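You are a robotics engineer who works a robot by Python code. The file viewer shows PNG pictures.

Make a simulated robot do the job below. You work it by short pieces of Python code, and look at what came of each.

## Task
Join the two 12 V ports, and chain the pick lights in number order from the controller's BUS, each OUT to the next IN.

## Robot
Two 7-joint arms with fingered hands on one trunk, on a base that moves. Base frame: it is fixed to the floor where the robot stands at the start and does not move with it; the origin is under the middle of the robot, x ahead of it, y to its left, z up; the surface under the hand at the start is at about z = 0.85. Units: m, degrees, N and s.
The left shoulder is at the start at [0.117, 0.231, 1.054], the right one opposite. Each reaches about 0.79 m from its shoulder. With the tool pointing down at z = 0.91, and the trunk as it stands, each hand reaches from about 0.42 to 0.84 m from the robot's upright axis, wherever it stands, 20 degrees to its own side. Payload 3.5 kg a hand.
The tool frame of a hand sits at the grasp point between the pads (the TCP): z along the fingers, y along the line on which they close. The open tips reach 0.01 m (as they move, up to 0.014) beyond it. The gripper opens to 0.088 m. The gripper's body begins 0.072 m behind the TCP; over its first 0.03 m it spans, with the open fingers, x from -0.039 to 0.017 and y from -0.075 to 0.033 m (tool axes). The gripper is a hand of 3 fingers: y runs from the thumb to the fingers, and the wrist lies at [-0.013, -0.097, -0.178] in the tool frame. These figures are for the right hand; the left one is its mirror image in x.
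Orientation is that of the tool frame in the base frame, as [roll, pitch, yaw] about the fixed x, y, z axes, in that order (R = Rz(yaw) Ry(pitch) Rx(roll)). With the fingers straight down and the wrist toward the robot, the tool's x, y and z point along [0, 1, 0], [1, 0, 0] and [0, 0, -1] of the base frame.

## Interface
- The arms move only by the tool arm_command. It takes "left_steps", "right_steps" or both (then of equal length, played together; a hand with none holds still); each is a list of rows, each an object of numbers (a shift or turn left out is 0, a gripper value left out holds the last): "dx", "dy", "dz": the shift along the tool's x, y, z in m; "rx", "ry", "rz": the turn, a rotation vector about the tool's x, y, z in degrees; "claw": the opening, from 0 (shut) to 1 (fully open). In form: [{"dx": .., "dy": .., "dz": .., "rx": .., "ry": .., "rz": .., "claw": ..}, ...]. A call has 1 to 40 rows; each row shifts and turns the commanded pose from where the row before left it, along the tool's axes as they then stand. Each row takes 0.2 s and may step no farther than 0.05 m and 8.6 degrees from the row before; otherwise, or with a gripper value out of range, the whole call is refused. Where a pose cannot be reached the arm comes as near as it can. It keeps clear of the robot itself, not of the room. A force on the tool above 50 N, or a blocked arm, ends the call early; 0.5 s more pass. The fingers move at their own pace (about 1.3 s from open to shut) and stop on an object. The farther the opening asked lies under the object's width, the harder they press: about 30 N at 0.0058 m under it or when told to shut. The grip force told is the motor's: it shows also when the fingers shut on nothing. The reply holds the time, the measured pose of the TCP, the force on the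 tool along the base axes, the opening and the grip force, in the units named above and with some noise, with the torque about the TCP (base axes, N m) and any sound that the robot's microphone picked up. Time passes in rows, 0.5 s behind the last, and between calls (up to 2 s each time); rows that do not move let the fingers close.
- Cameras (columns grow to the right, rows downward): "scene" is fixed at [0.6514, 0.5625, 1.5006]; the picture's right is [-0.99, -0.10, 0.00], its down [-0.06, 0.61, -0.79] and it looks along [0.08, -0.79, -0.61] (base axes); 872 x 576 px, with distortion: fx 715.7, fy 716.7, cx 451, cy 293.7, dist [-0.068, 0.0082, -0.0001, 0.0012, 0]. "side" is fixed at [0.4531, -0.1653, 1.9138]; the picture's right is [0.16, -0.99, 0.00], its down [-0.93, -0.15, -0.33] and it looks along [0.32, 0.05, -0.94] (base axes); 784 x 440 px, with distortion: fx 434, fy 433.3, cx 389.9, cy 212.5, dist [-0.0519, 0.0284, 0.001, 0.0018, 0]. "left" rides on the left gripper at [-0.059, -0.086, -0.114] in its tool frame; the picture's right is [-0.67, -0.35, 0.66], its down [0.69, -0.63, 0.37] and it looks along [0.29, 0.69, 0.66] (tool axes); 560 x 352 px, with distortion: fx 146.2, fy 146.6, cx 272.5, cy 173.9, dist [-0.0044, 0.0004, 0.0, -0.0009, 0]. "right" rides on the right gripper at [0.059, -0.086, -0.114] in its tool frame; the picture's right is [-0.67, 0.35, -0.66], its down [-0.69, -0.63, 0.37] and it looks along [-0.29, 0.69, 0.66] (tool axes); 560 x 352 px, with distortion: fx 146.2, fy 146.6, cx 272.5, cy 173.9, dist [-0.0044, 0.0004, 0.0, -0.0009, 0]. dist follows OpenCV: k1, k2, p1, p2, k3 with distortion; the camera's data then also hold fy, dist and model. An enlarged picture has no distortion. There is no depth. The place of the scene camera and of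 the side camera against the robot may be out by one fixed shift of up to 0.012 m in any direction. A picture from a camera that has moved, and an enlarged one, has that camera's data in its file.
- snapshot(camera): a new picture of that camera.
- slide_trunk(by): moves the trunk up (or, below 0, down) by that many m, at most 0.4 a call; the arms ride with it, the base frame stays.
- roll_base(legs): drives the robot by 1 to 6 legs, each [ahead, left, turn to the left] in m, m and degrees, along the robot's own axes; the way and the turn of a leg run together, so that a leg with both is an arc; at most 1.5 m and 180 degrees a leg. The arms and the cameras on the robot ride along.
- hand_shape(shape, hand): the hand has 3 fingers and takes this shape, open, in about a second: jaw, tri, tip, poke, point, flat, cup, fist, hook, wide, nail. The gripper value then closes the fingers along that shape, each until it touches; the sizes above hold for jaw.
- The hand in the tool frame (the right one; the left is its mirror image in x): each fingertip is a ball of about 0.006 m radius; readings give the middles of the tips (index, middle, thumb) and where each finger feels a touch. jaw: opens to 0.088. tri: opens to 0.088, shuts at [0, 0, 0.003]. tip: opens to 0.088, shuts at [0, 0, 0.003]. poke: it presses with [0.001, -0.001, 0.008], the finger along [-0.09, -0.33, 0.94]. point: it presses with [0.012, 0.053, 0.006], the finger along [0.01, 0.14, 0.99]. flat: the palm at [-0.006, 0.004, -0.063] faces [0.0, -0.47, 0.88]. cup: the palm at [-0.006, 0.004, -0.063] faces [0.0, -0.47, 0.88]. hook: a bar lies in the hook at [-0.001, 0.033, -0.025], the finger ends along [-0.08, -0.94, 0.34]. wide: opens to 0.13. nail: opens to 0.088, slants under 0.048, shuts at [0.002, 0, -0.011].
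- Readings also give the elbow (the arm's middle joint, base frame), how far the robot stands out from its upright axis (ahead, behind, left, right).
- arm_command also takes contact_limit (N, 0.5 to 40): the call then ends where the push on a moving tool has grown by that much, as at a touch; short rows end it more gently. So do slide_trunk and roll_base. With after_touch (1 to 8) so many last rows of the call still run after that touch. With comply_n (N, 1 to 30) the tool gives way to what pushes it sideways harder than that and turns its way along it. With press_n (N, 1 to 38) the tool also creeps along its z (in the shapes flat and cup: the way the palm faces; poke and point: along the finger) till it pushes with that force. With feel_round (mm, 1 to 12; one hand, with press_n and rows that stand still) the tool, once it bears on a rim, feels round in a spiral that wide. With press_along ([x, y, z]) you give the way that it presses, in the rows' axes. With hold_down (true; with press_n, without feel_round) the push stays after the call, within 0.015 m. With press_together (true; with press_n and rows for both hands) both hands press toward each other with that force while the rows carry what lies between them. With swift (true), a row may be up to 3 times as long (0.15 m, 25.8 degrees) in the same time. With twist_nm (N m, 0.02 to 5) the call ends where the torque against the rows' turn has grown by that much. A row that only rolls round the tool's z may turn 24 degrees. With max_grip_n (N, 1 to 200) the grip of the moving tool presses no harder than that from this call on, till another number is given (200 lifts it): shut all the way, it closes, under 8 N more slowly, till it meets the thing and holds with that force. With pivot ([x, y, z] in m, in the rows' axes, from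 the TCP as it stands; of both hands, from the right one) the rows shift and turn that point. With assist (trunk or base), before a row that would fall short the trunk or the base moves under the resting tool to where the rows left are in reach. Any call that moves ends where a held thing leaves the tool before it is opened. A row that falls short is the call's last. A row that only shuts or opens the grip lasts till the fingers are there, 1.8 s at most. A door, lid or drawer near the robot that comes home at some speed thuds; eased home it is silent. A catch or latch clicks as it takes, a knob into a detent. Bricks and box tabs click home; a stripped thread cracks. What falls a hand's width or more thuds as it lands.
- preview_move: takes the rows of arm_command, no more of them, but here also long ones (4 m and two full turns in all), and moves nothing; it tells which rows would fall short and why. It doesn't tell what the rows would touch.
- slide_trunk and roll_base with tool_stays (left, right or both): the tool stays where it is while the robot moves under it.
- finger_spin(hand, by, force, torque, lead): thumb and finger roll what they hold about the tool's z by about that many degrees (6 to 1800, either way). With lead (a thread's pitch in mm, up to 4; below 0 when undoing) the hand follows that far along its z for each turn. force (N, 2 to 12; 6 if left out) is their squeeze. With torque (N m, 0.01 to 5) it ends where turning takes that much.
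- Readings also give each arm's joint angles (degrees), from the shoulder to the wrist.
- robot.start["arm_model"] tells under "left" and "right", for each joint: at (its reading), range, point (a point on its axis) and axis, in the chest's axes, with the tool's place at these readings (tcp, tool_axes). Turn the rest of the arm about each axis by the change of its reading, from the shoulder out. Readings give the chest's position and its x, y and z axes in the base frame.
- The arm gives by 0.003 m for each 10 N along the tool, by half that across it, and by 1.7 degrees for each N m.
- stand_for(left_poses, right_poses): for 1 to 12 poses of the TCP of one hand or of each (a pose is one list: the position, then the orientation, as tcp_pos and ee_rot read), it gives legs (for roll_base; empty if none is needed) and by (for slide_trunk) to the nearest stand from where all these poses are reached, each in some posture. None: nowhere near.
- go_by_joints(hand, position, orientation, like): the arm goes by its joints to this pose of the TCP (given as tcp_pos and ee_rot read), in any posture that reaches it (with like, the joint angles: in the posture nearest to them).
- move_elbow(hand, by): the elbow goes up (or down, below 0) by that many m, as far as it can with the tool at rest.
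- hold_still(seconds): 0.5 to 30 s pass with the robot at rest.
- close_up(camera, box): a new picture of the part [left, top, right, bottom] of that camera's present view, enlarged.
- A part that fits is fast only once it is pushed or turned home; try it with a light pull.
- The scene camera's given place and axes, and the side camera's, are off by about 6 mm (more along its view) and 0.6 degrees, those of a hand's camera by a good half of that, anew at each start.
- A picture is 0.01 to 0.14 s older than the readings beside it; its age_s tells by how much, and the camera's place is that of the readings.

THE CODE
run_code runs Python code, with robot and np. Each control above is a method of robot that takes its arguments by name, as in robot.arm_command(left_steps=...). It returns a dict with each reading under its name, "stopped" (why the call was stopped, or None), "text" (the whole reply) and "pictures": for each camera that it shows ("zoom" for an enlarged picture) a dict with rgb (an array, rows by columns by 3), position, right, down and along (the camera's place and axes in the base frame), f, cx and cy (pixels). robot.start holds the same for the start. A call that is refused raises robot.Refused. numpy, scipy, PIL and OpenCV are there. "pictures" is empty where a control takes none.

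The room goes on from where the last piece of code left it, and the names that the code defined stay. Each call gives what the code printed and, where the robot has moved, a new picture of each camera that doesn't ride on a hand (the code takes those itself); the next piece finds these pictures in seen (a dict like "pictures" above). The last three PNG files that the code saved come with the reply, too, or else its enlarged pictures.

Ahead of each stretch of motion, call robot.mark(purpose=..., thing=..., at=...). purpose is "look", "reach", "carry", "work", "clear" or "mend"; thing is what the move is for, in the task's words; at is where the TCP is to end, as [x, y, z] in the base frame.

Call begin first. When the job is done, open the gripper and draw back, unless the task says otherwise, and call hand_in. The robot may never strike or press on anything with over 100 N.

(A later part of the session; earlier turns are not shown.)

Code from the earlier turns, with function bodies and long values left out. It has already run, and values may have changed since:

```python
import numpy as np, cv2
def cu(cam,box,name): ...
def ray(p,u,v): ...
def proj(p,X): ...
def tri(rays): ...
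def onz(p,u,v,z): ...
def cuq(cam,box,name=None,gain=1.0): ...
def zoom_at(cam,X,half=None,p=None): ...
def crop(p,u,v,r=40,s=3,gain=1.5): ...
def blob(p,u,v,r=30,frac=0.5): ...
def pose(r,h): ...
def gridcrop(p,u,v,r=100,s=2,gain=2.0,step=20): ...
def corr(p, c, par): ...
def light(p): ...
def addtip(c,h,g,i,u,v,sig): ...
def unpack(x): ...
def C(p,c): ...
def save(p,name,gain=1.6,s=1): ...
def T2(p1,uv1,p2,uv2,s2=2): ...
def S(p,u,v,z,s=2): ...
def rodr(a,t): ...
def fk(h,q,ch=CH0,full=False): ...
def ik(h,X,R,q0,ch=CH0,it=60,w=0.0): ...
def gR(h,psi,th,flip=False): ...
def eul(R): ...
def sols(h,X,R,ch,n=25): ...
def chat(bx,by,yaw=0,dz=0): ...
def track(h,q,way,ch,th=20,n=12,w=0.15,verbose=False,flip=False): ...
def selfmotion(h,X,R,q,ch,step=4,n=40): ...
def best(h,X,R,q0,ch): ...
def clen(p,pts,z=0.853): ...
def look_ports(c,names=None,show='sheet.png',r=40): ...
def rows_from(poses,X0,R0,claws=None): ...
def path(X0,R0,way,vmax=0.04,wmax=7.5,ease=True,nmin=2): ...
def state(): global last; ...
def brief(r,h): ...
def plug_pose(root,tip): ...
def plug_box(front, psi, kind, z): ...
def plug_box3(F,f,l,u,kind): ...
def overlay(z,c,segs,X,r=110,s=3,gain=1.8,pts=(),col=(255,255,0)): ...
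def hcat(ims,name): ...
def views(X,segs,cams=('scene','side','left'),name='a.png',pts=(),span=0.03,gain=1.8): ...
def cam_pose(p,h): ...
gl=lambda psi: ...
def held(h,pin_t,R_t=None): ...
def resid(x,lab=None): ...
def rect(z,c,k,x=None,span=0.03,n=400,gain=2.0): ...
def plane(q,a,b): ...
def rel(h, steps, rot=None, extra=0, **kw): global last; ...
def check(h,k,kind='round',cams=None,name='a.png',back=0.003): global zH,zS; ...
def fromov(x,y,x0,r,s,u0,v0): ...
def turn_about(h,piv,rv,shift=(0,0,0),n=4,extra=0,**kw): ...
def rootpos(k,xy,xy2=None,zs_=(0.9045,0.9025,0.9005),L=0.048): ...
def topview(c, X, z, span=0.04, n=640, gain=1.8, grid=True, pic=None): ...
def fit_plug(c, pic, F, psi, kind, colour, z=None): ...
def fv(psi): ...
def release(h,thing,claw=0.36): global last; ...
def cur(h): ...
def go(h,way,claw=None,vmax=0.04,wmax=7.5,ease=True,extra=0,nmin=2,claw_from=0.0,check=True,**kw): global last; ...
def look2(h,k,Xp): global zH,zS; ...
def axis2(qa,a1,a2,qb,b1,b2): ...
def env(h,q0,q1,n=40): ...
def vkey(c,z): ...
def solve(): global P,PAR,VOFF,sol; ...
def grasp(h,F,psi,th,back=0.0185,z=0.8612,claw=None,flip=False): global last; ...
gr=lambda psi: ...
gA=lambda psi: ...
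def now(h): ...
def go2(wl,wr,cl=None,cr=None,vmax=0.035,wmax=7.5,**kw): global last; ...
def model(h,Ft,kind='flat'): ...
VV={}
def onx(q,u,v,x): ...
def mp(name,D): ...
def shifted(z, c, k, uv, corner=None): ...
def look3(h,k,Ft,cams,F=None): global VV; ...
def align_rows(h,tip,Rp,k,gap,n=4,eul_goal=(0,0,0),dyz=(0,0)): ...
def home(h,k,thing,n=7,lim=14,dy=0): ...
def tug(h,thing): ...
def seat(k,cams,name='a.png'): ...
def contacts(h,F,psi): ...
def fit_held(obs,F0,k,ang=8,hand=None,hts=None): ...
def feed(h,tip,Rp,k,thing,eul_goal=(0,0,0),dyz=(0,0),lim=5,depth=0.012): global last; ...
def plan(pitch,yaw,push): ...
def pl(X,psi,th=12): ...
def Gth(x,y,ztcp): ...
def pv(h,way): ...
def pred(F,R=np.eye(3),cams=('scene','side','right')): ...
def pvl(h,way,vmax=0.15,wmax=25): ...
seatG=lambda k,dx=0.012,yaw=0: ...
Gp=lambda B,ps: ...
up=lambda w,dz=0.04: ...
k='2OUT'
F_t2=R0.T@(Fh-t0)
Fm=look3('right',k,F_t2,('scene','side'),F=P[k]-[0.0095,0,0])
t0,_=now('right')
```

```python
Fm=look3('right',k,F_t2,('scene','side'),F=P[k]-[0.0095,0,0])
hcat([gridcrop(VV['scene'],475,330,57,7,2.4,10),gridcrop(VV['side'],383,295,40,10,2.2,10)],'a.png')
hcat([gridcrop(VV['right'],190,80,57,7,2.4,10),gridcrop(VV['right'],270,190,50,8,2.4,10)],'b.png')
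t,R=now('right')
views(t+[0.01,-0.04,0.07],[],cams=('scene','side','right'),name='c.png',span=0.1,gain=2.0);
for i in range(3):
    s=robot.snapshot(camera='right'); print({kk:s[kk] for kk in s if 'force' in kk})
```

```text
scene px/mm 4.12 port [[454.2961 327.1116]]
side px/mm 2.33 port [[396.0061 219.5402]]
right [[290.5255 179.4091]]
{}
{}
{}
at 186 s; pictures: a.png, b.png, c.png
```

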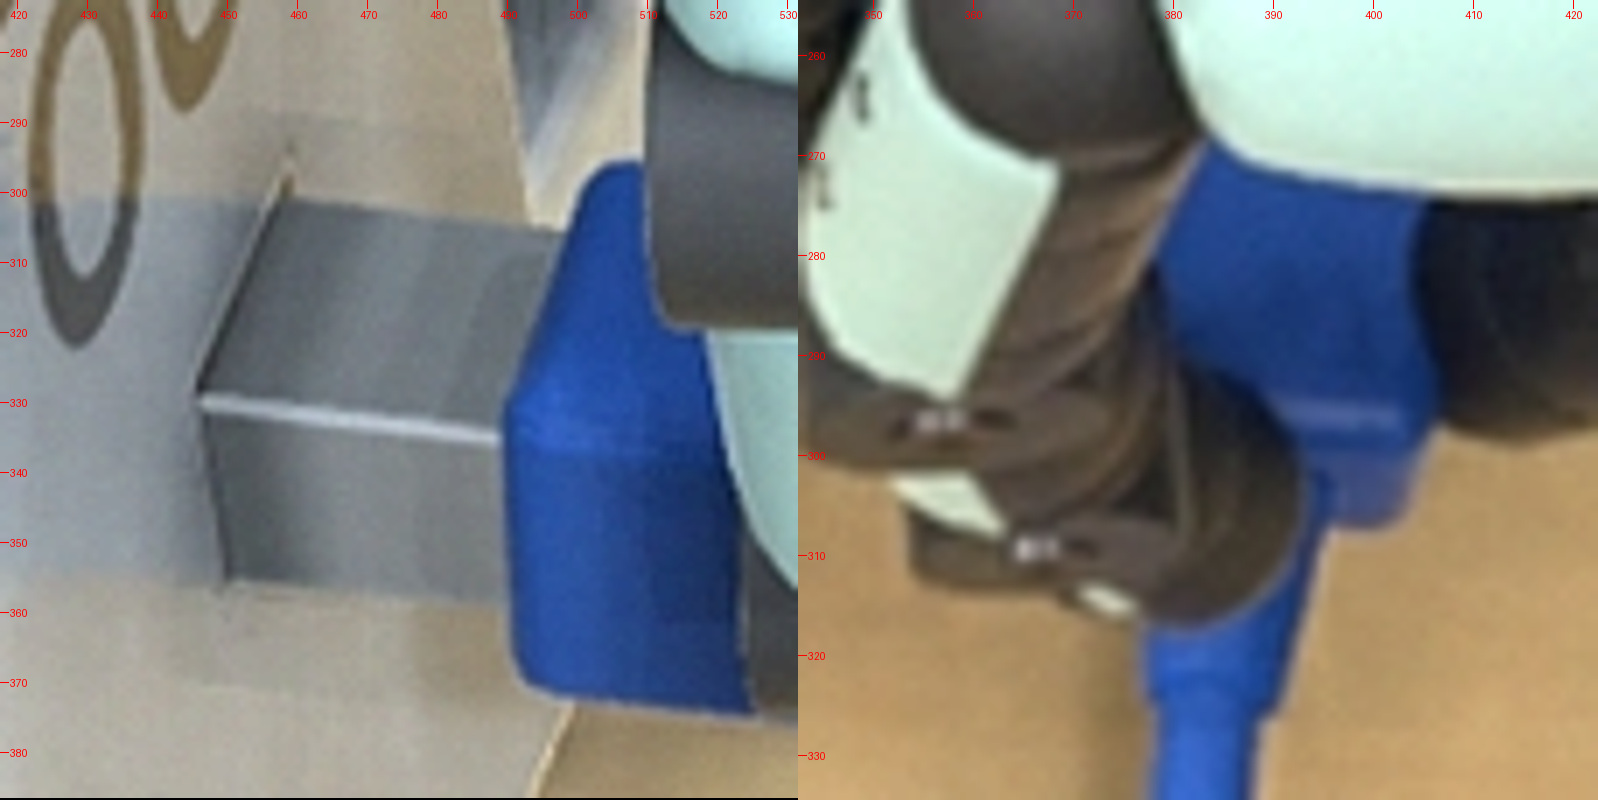

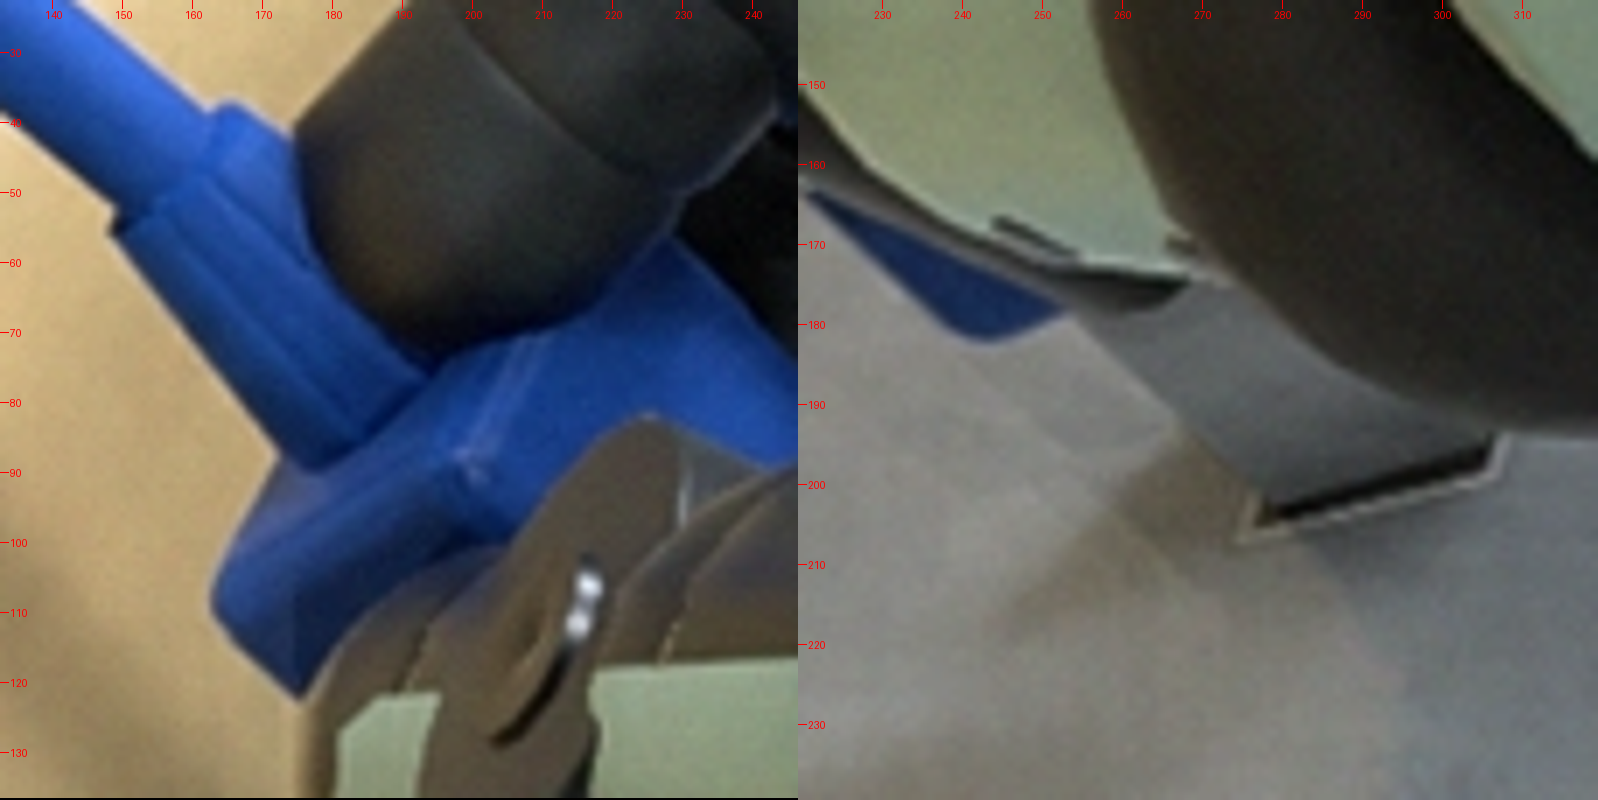

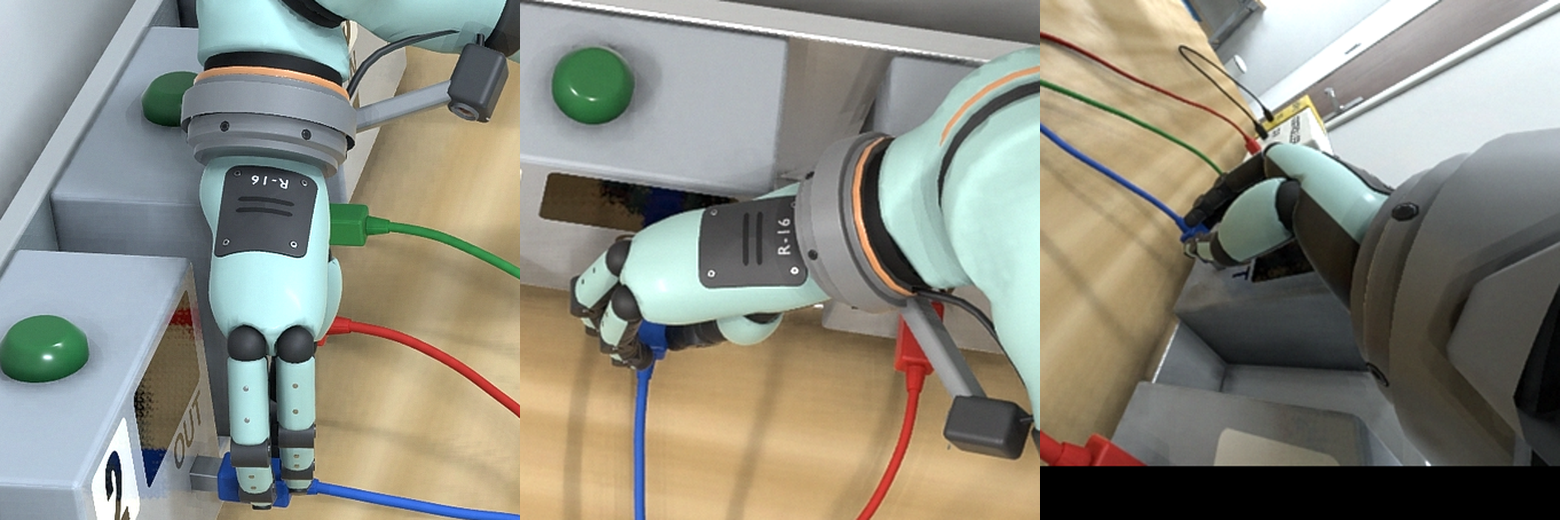

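```python
last=robot.hold_still(seconds=0.5); brief(last,'right')
c1=np.array([0.9485,-0.320,0.976]); c2=np.array([0.9484,-0.285,0.976])
segs=[(c1,c1+[0.05,0,0]),(c1,c1-[0,0.08,0]),(c1,c1-[0,0,0.08]),(c2,c2+[0.05,0,0]),(c2,c2+[0,0.08,0]),(c2,c2-[0,0,0.08])]
views((c1+c2)/2,segs,cams=('scene','side','right'),name='a.png',span=0.05,gain=2.0);
views((c1+c2)/2,[],cams=('scene','side','right'),name='b.png',span=0.05,gain=2.6);
```

```text
t 186.4 right tcp [ 0.9129 -0.249   0.9047] rot [173.9, 3.9, -175.7] F [-6.2, -2.3, -1.3] T [0.04, 0.08, -0.02] open 0.0025 grip 25.1
  tips [[0.0062, 0.0047, 0.0019], [-0.0063, 0.0109, 0.0059], [-0.0065, -0.0109, 0.0027]] q [106.0, 40.4, -45.1, 51.0, 138.9, -102.2, -26.3] elbow [0.6781, -0.4869, 0.9776] stopped None
  >> left_mean force: [0.09, -0.22, 0.42]
  >> right_mean force: [-7.02, -2.14, -0.88]
  >> right_touch: [[0.0029, 0.0036, 0.0047], [-0.0068, 0.0077, 0.0043], [-0.0058, -0.0083, 0.0034]]
at 186 s; pictures: scene, side, a.png, b.png
```

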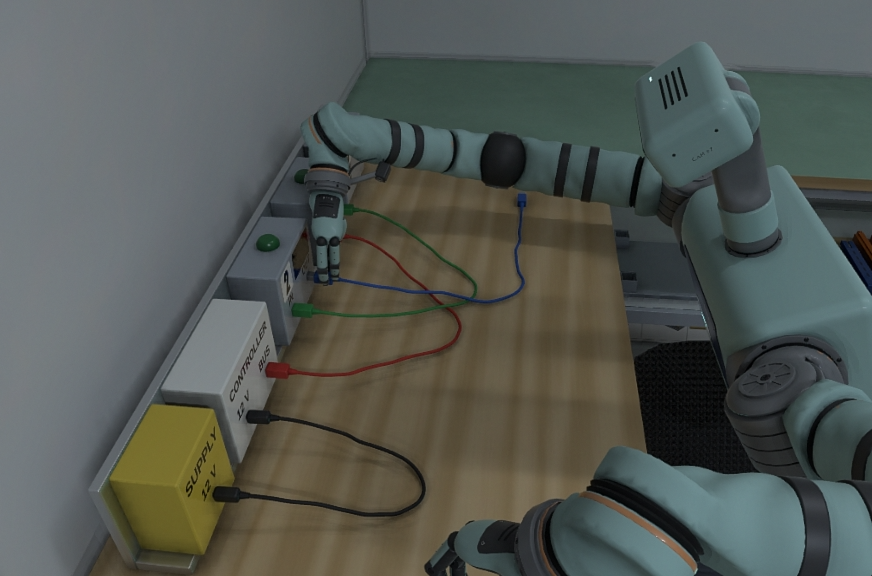

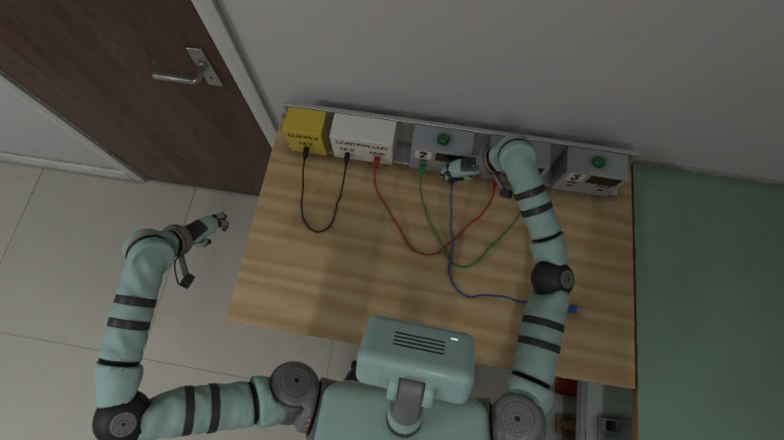

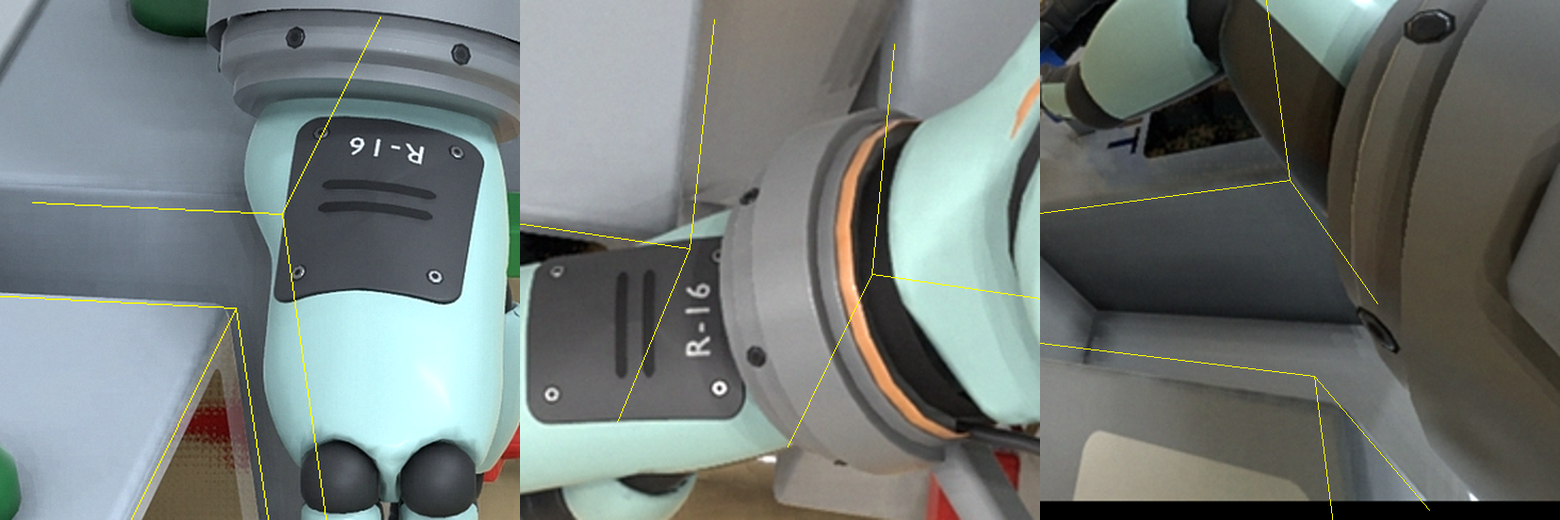

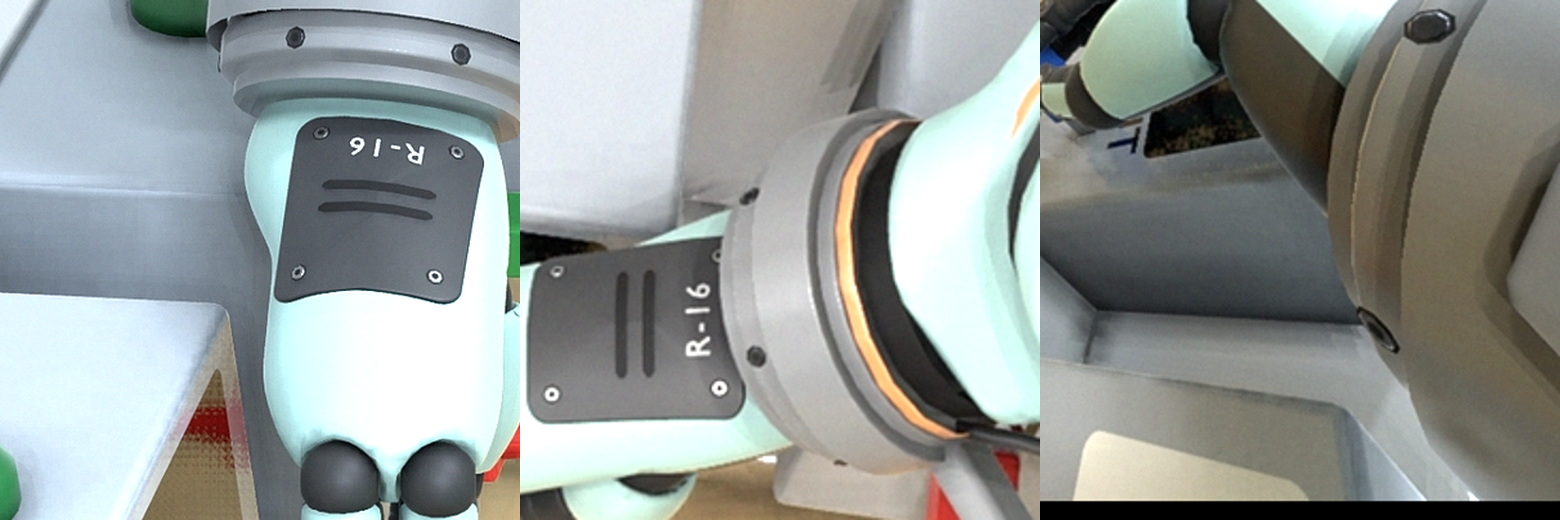

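```python
t0,_=now('right')
rel('right',[[-0.0003,-0.0007,0.0002],[0,-0.0007,0.0002],[0.001,0,0],[0.0015,0,0],[0.0015,0,0]],[[1.3,0,0],[1.2,0,0]]+[[0,0,0]]*3,contact_limit=6)
print(now('right')[0]-t0)
Fm=look3('right',k,F_t2,('scene','side'),F=P[k]-[0.0095,0,0])
hcat([gridcrop(VV['scene'],475,330,57,7,2.4,10),gridcrop(VV['side'],383,295,40,10,2.2,10)],'a.png')
hcat([gridcrop(VV['right'],190,80,57,7,2.4,10),gridcrop(VV['right'],270,190,50,8,2.4,10)],'b.png')
```

```text
t 187.7 right tcp [ 0.9158 -0.2507  0.9058] rot [171.1, 4.3, -175.9] F [-7.0, -2.0, -1.3] T [0.03, 0.1, -0.01] open 0.0025 grip 25.6
  tips [[0.0039, 0.0032, 0.0017], [-0.0063, 0.0109, 0.0059], [-0.0065, -0.0109, 0.0027]] q [105.1, 40.4, -43.5, 50.0, 139.6, -101.4, -28.3] elbow [0.6775, -0.4882, 0.9791] stopped None
  >> right_touch: [[0.0034, 0.0029, 0.0055], [-0.0068, 0.008, 0.0051], [-0.0061, -0.0074, 0.0022]]
  >> right joints allow a turn about the tool's z of: [180.0, -10.0]
[ 0.0027 -0.002   0.0005]
scene px/mm 4.12 port [[454.2961 327.1116]]
side px/mm 2.33 port [[396.0061 219.5402]]
right [[288.0374 178.9798]]
at 188 s; pictures: scene, side, a.png, b.png
```

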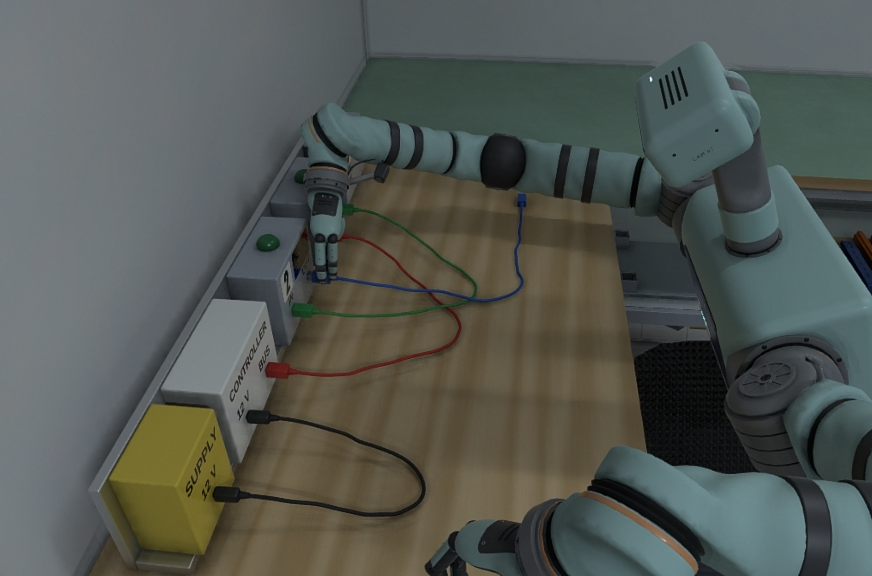

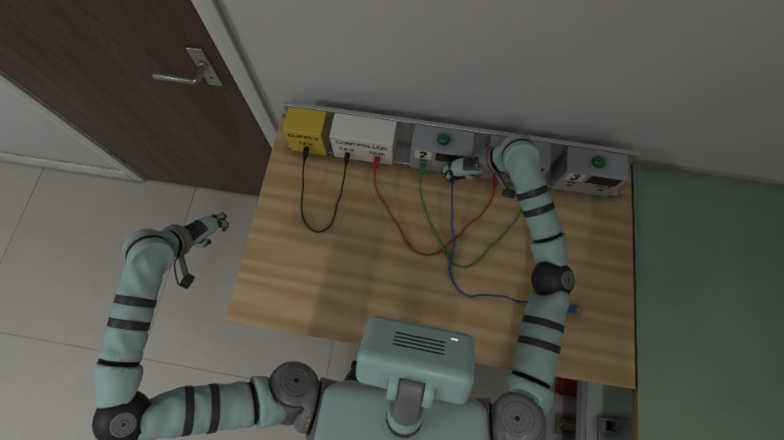

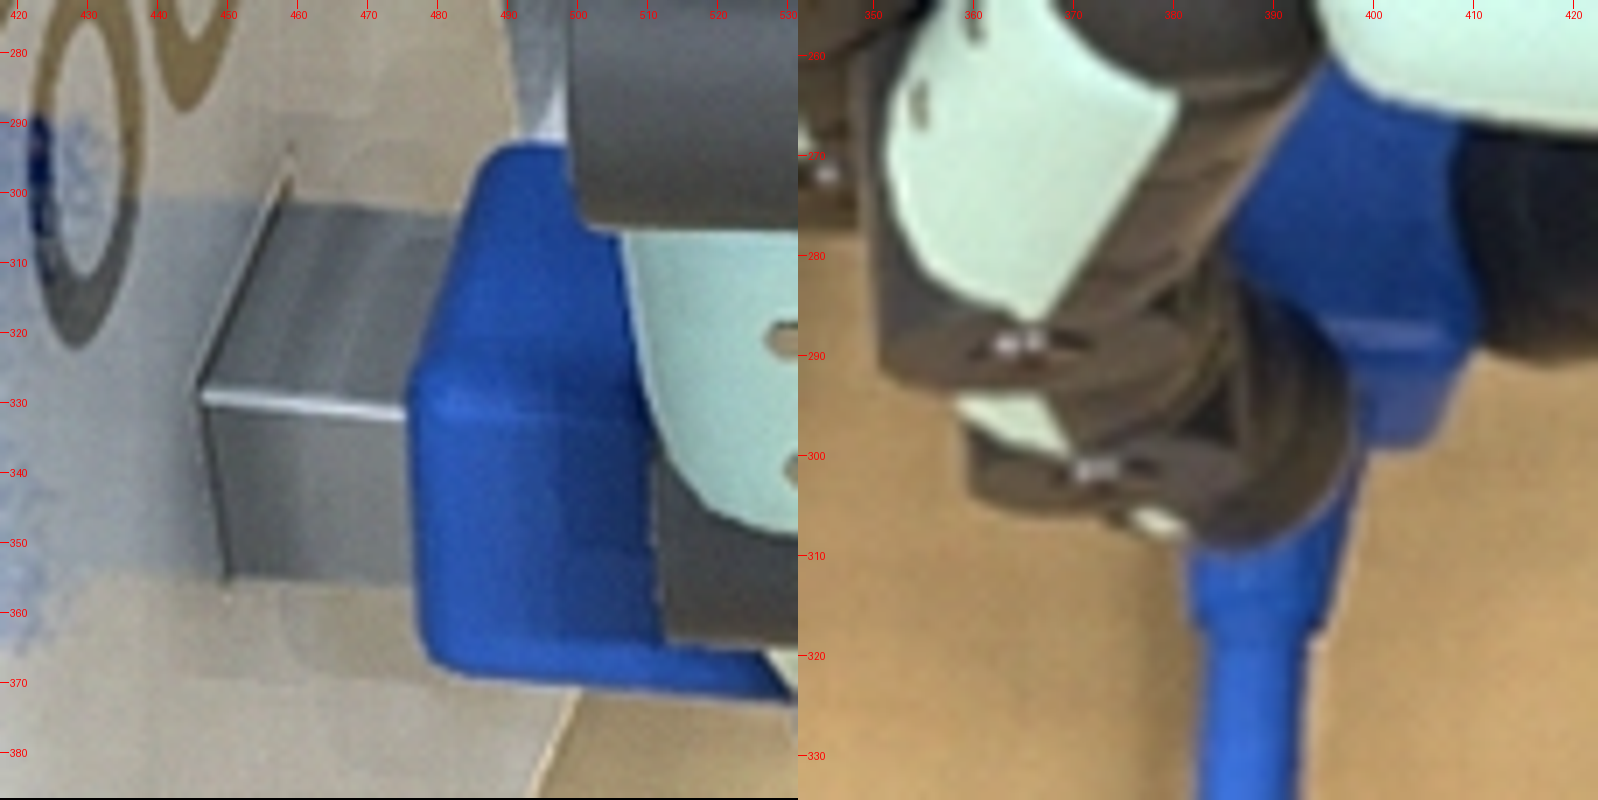

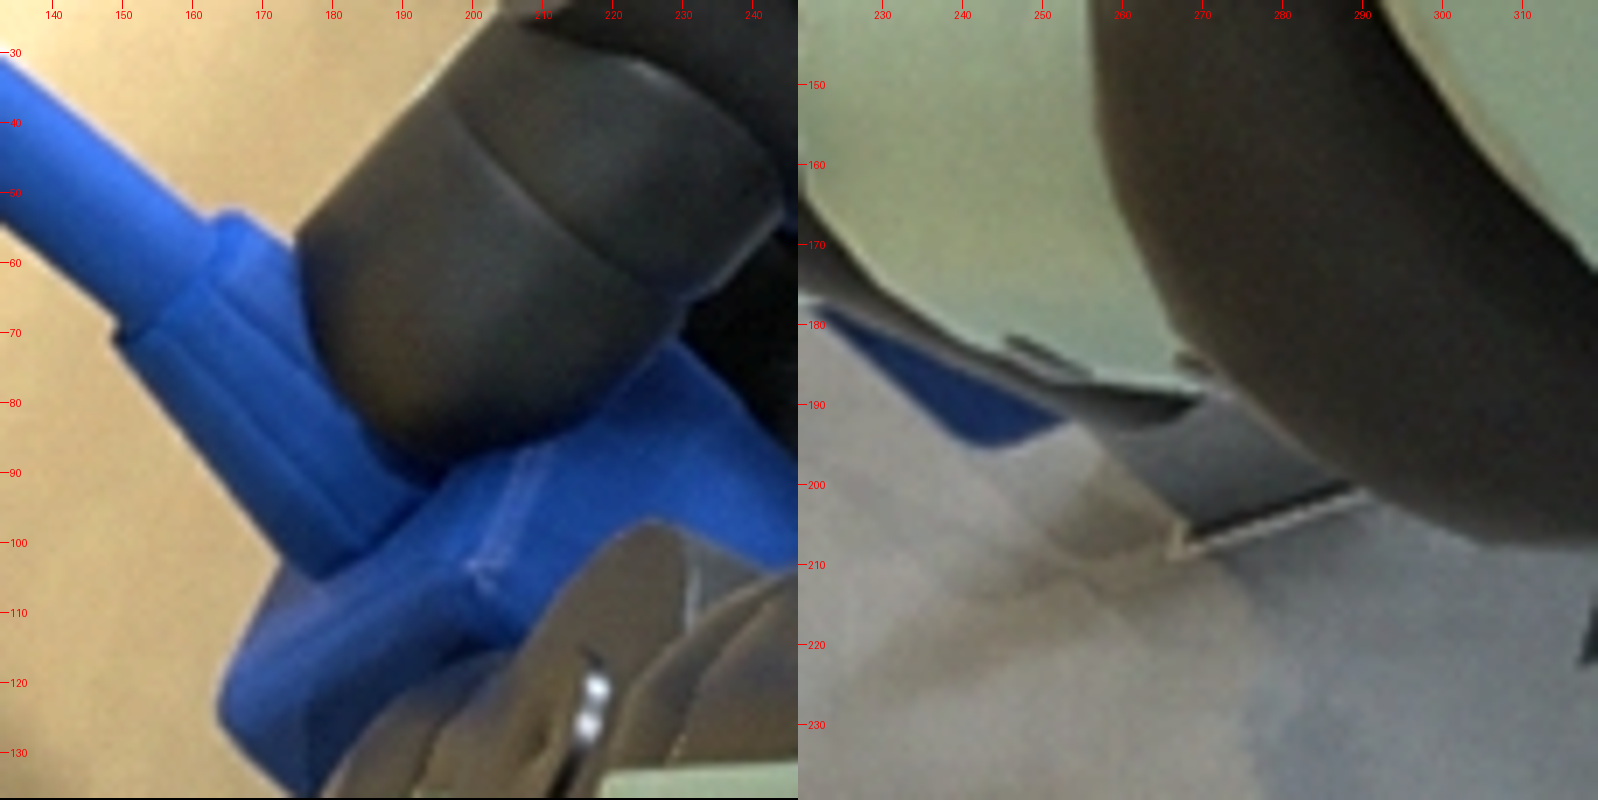

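```python
t0,_=now('right')
steps=[[0.0008,0.0007,0.0004],[0.0012,0.0006,0.0004]]+[[0.002,0,0]]*5
rots=[[0,0,-1.4],[0,0,-1.2]]+[[0,0,0]]*5
rel('right',steps,rots,contact_limit=20); print(now('right')[0]-t0)
seat(k,('scene','side','right'))
```

```text
t 189.5 right tcp [ 0.9245 -0.2494  0.9085] rot [171.0, 3.8, -177.9] F [-26.4, -1.5, -1.1] T [0.05, 0.28, 0.07] open 0.0024 grip 25.1
  tips [[0.0062, 0.0041, 0.0025], [-0.0063, 0.0109, 0.0059], [-0.0054, -0.0099, 0.0022]] q [106.4, 38.7, -43.6, 45.6, 138.5, -101.1, -28.7] elbow [0.6783, -0.4792, 0.9843] stopped None
  >> right_touch: [[0.0048, 0.0041, 0.0065], [-0.0072, 0.0082, 0.0048], [-0.004, -0.0067, 0.0029]]
  >> right joints allow a turn about the tool's z of: [170.0, -10.0]
  >> heard: snap
[0.0084 0.0004 0.0032]
at 190 s; pictures: scene, side, a.png
```

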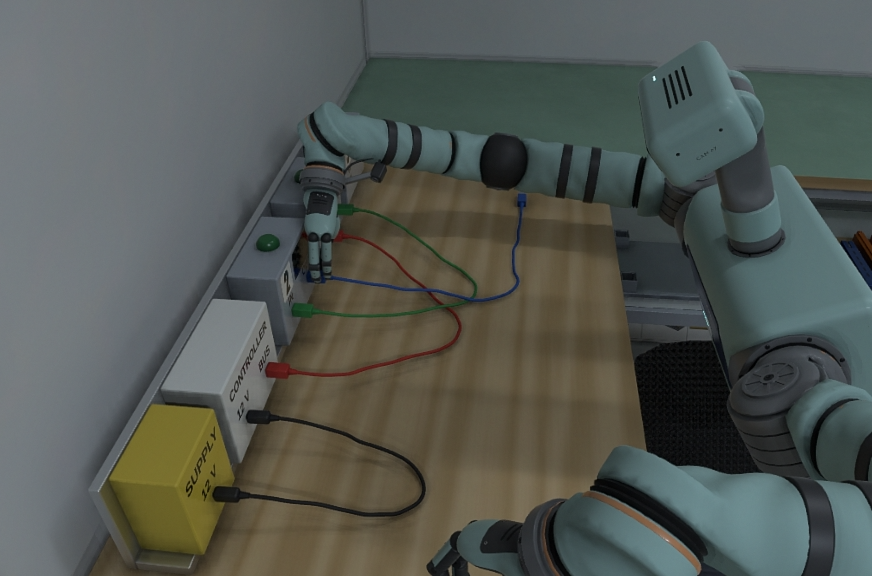

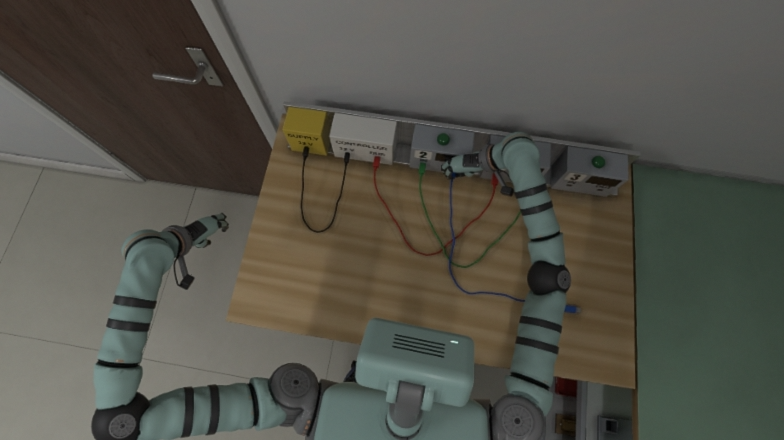

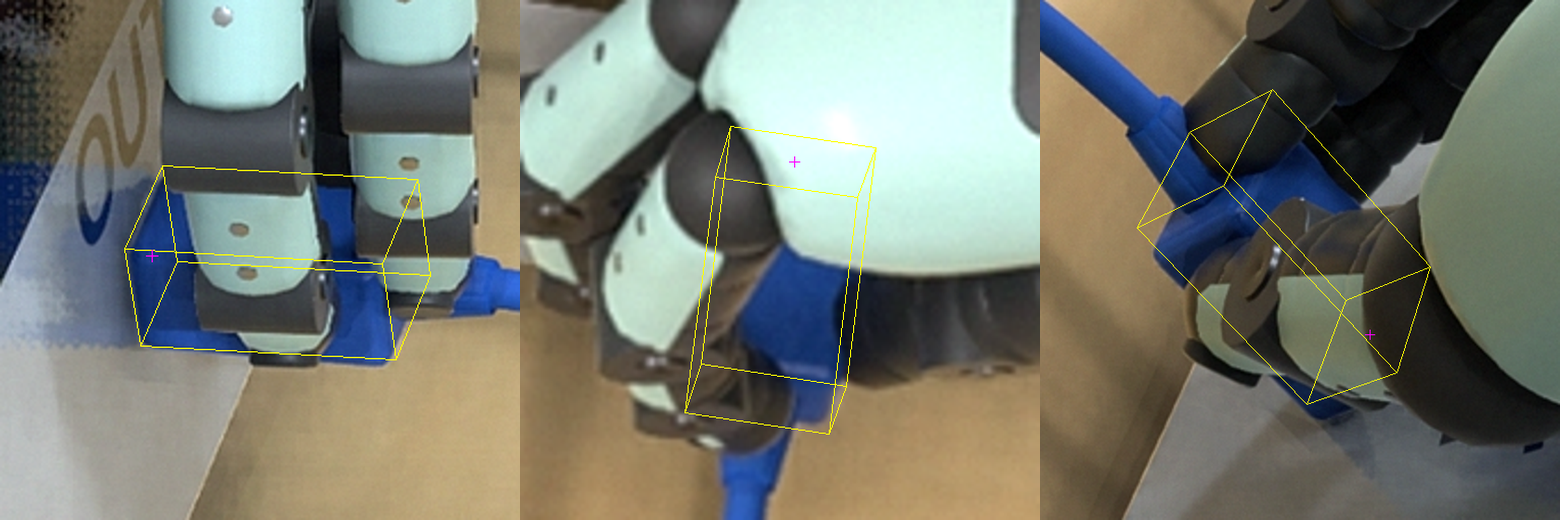

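```python
t,_=pose(last,'right'); d=0.0072
robot.mark(purpose="work",thing="light pull on blue plug in light 2 OUT",at=[float(v) for v in t-[0.003,0,0]])
rel('right',[[-d*0.4,0,0],[-d*0.4,0,0],[-d*0.2,0,0]],extra=2)
seat(k,('scene','side','right'))
B=np.array([0.642,-0.575,0.8565])
hcat([topview(c,B,0.8629,0.05,640)[0] for c in('scene','side')],'b.png')
```

```text
t 190.6 right tcp [ 0.9231 -0.2467  0.9074] rot [170.9, 4.2, -178.3] F [-3.0, 0.1, 1.1] T [0.01, 0.09, -0.05] open 0.0024 grip 24.8
  tips [[0.0049, 0.0042, 0.0026], [-0.0063, 0.0109, 0.0059], [-0.0066, -0.011, 0.0023]] q [105.4, 40.1, -43.4, 49.3, 137.9, -99.8, -27.4] elbow [0.6775, -0.4882, 0.9802] stopped None
  >> left_mean force: [-0.27, 0.01, 0.38]
  >> right_mean force: [-4.61, -1.1, 1.95]
  >> right_touch: [[0.0043, 0.0044, 0.0049], [-0.0075, 0.0083, 0.0048], [-0.0064, -0.0073, 0.0028]]
  >> right joints allow a turn about the tool's z of: [180.0, -10.0]
at 191 s; pictures: scene, side, a.png, b.png
```

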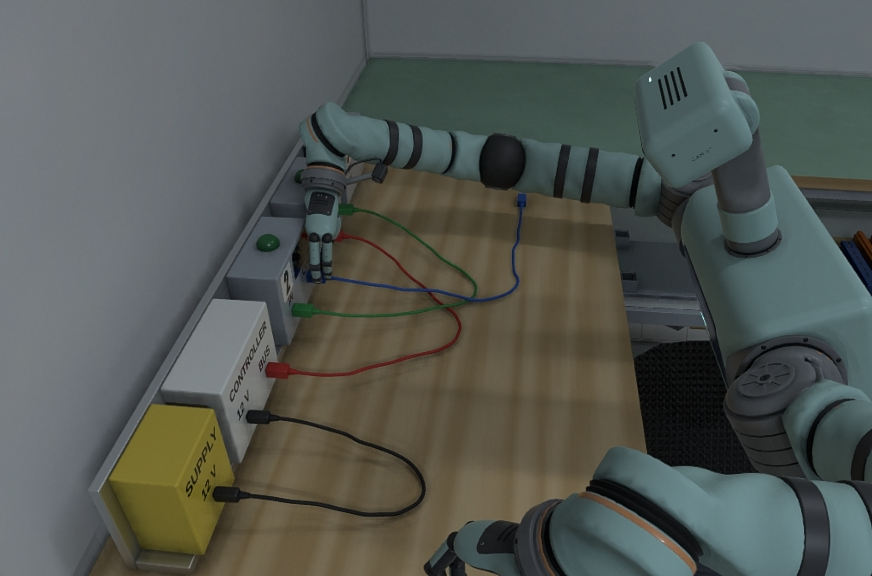

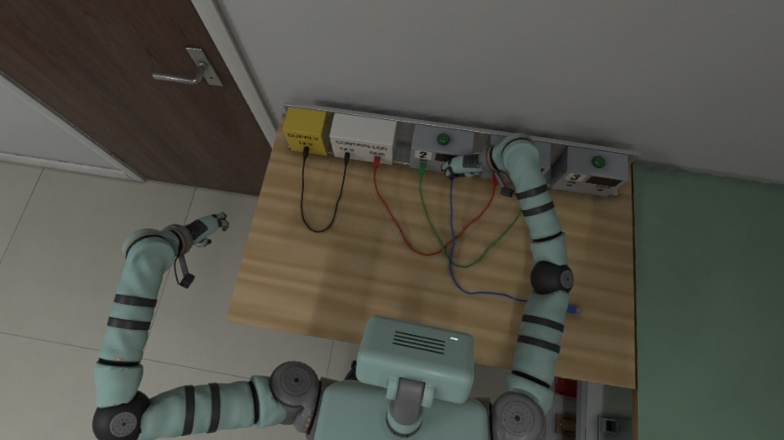

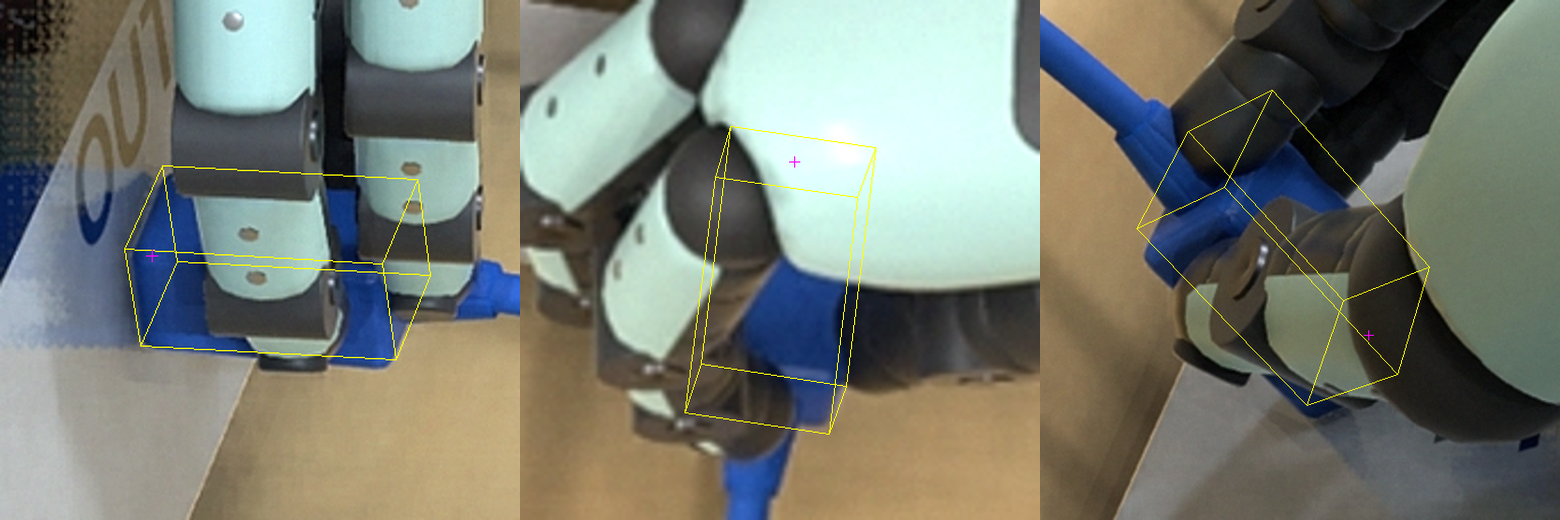

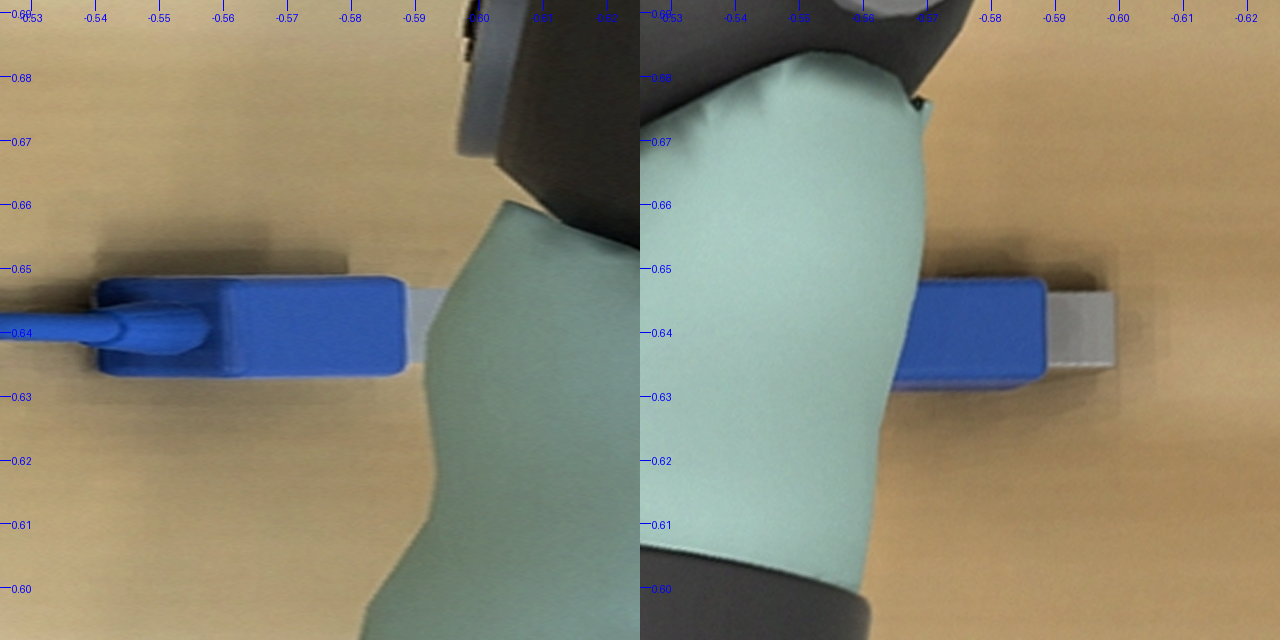

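```python
rel('right',[[-0.0015,0,-0.0003],[-0.0012,0,0]],extra=2)
print(last['right_mean force'])
if last['right_mean force'][0]>1.0:
    release('right',"blue plug in light 2 OUT")
im,pic,raw=topview('scene',B,0.8629,0.05,640)
F,psi=fit_plug('scene',pic,np.array([0.641,-0.589,0]),-90,'flat','blue'); print(F,psi)
t,R=now('right'); TA=12
G=F-0.0165*fv(psi); G[2]=0.861
way=[(t+[-0.02,0,0.035],R),(np.array([0.78,-0.40,0.96]),gr(-40)),(G+[0.015,0.008,0.05],gr(psi+6)),(G+[0,0,0.025],gr(psi))]
pv('right',way+[(G,gr(psi))])
seat(k,('scene','side','right'))
```

```text
t 191.5 right tcp [ 0.923  -0.2475  0.9065] rot [170.9, 4.2, -178.6] F [4.5, 0.0, 1.5] T [0.0, 0.03, -0.05] open 0.0026 grip 25.5
  tips [[0.0049, 0.0042, 0.0026], [-0.0063, 0.0109, 0.0059], [-0.0066, -0.011, 0.0023]] q [104.9, 40.9, -43.4, 51.1, 137.5, -99.2, -26.6] elbow [0.6768, -0.4925, 0.9767] stopped None
  >> left_mean force: [0.03, 0.14, 0.22]
  >> right_mean force: [3.8, -0.17, 1.06]
  >> right_touch: [[0.0029, 0.0032, 0.0052], [-0.0072, 0.009, 0.0053], [-0.0061, -0.0065, 0.0037]]
  >> right joints allow a turn about the tool's z of: [180.0, -20.0]
[3.8, -0.17, 1.06]
t 193.6 right tcp [ 0.9214 -0.249   0.9071] rot [171.0, 4.1, -178.5] F [0.4, 0.0, 0.4] T [-0.04, 0.01, 0.01] open 0.0318 grip 0.0
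  tips [[0.0051, 0.0226, 0.0045], [-0.0097, 0.0222, 0.0025], [0.0006, -0.0222, 0.003]] q [105.1, 40.8, -43.4, 50.8, 137.7, -99.5, -26.8] elbow [0.6782, -0.4919, 0.9809] stopped None
  >> left_mean force: [0.4, 0.04, 0.04]
  >> right_mean force: [0.75, -0.19, -0.01]
  >> right joints allow a turn about the tool's z of: [180.0, -10.0]
[ 0.6409 -0.589   0.8565] -89.67852665031094
every row is in reach
right fingertips at the last pose, as now bent (base frame): [[0.662, -0.569, 0.854], [0.663, -0.583, 0.858], [0.617, -0.573, 0.856]]
at 194 s; pictures: scene, side, a.png
```

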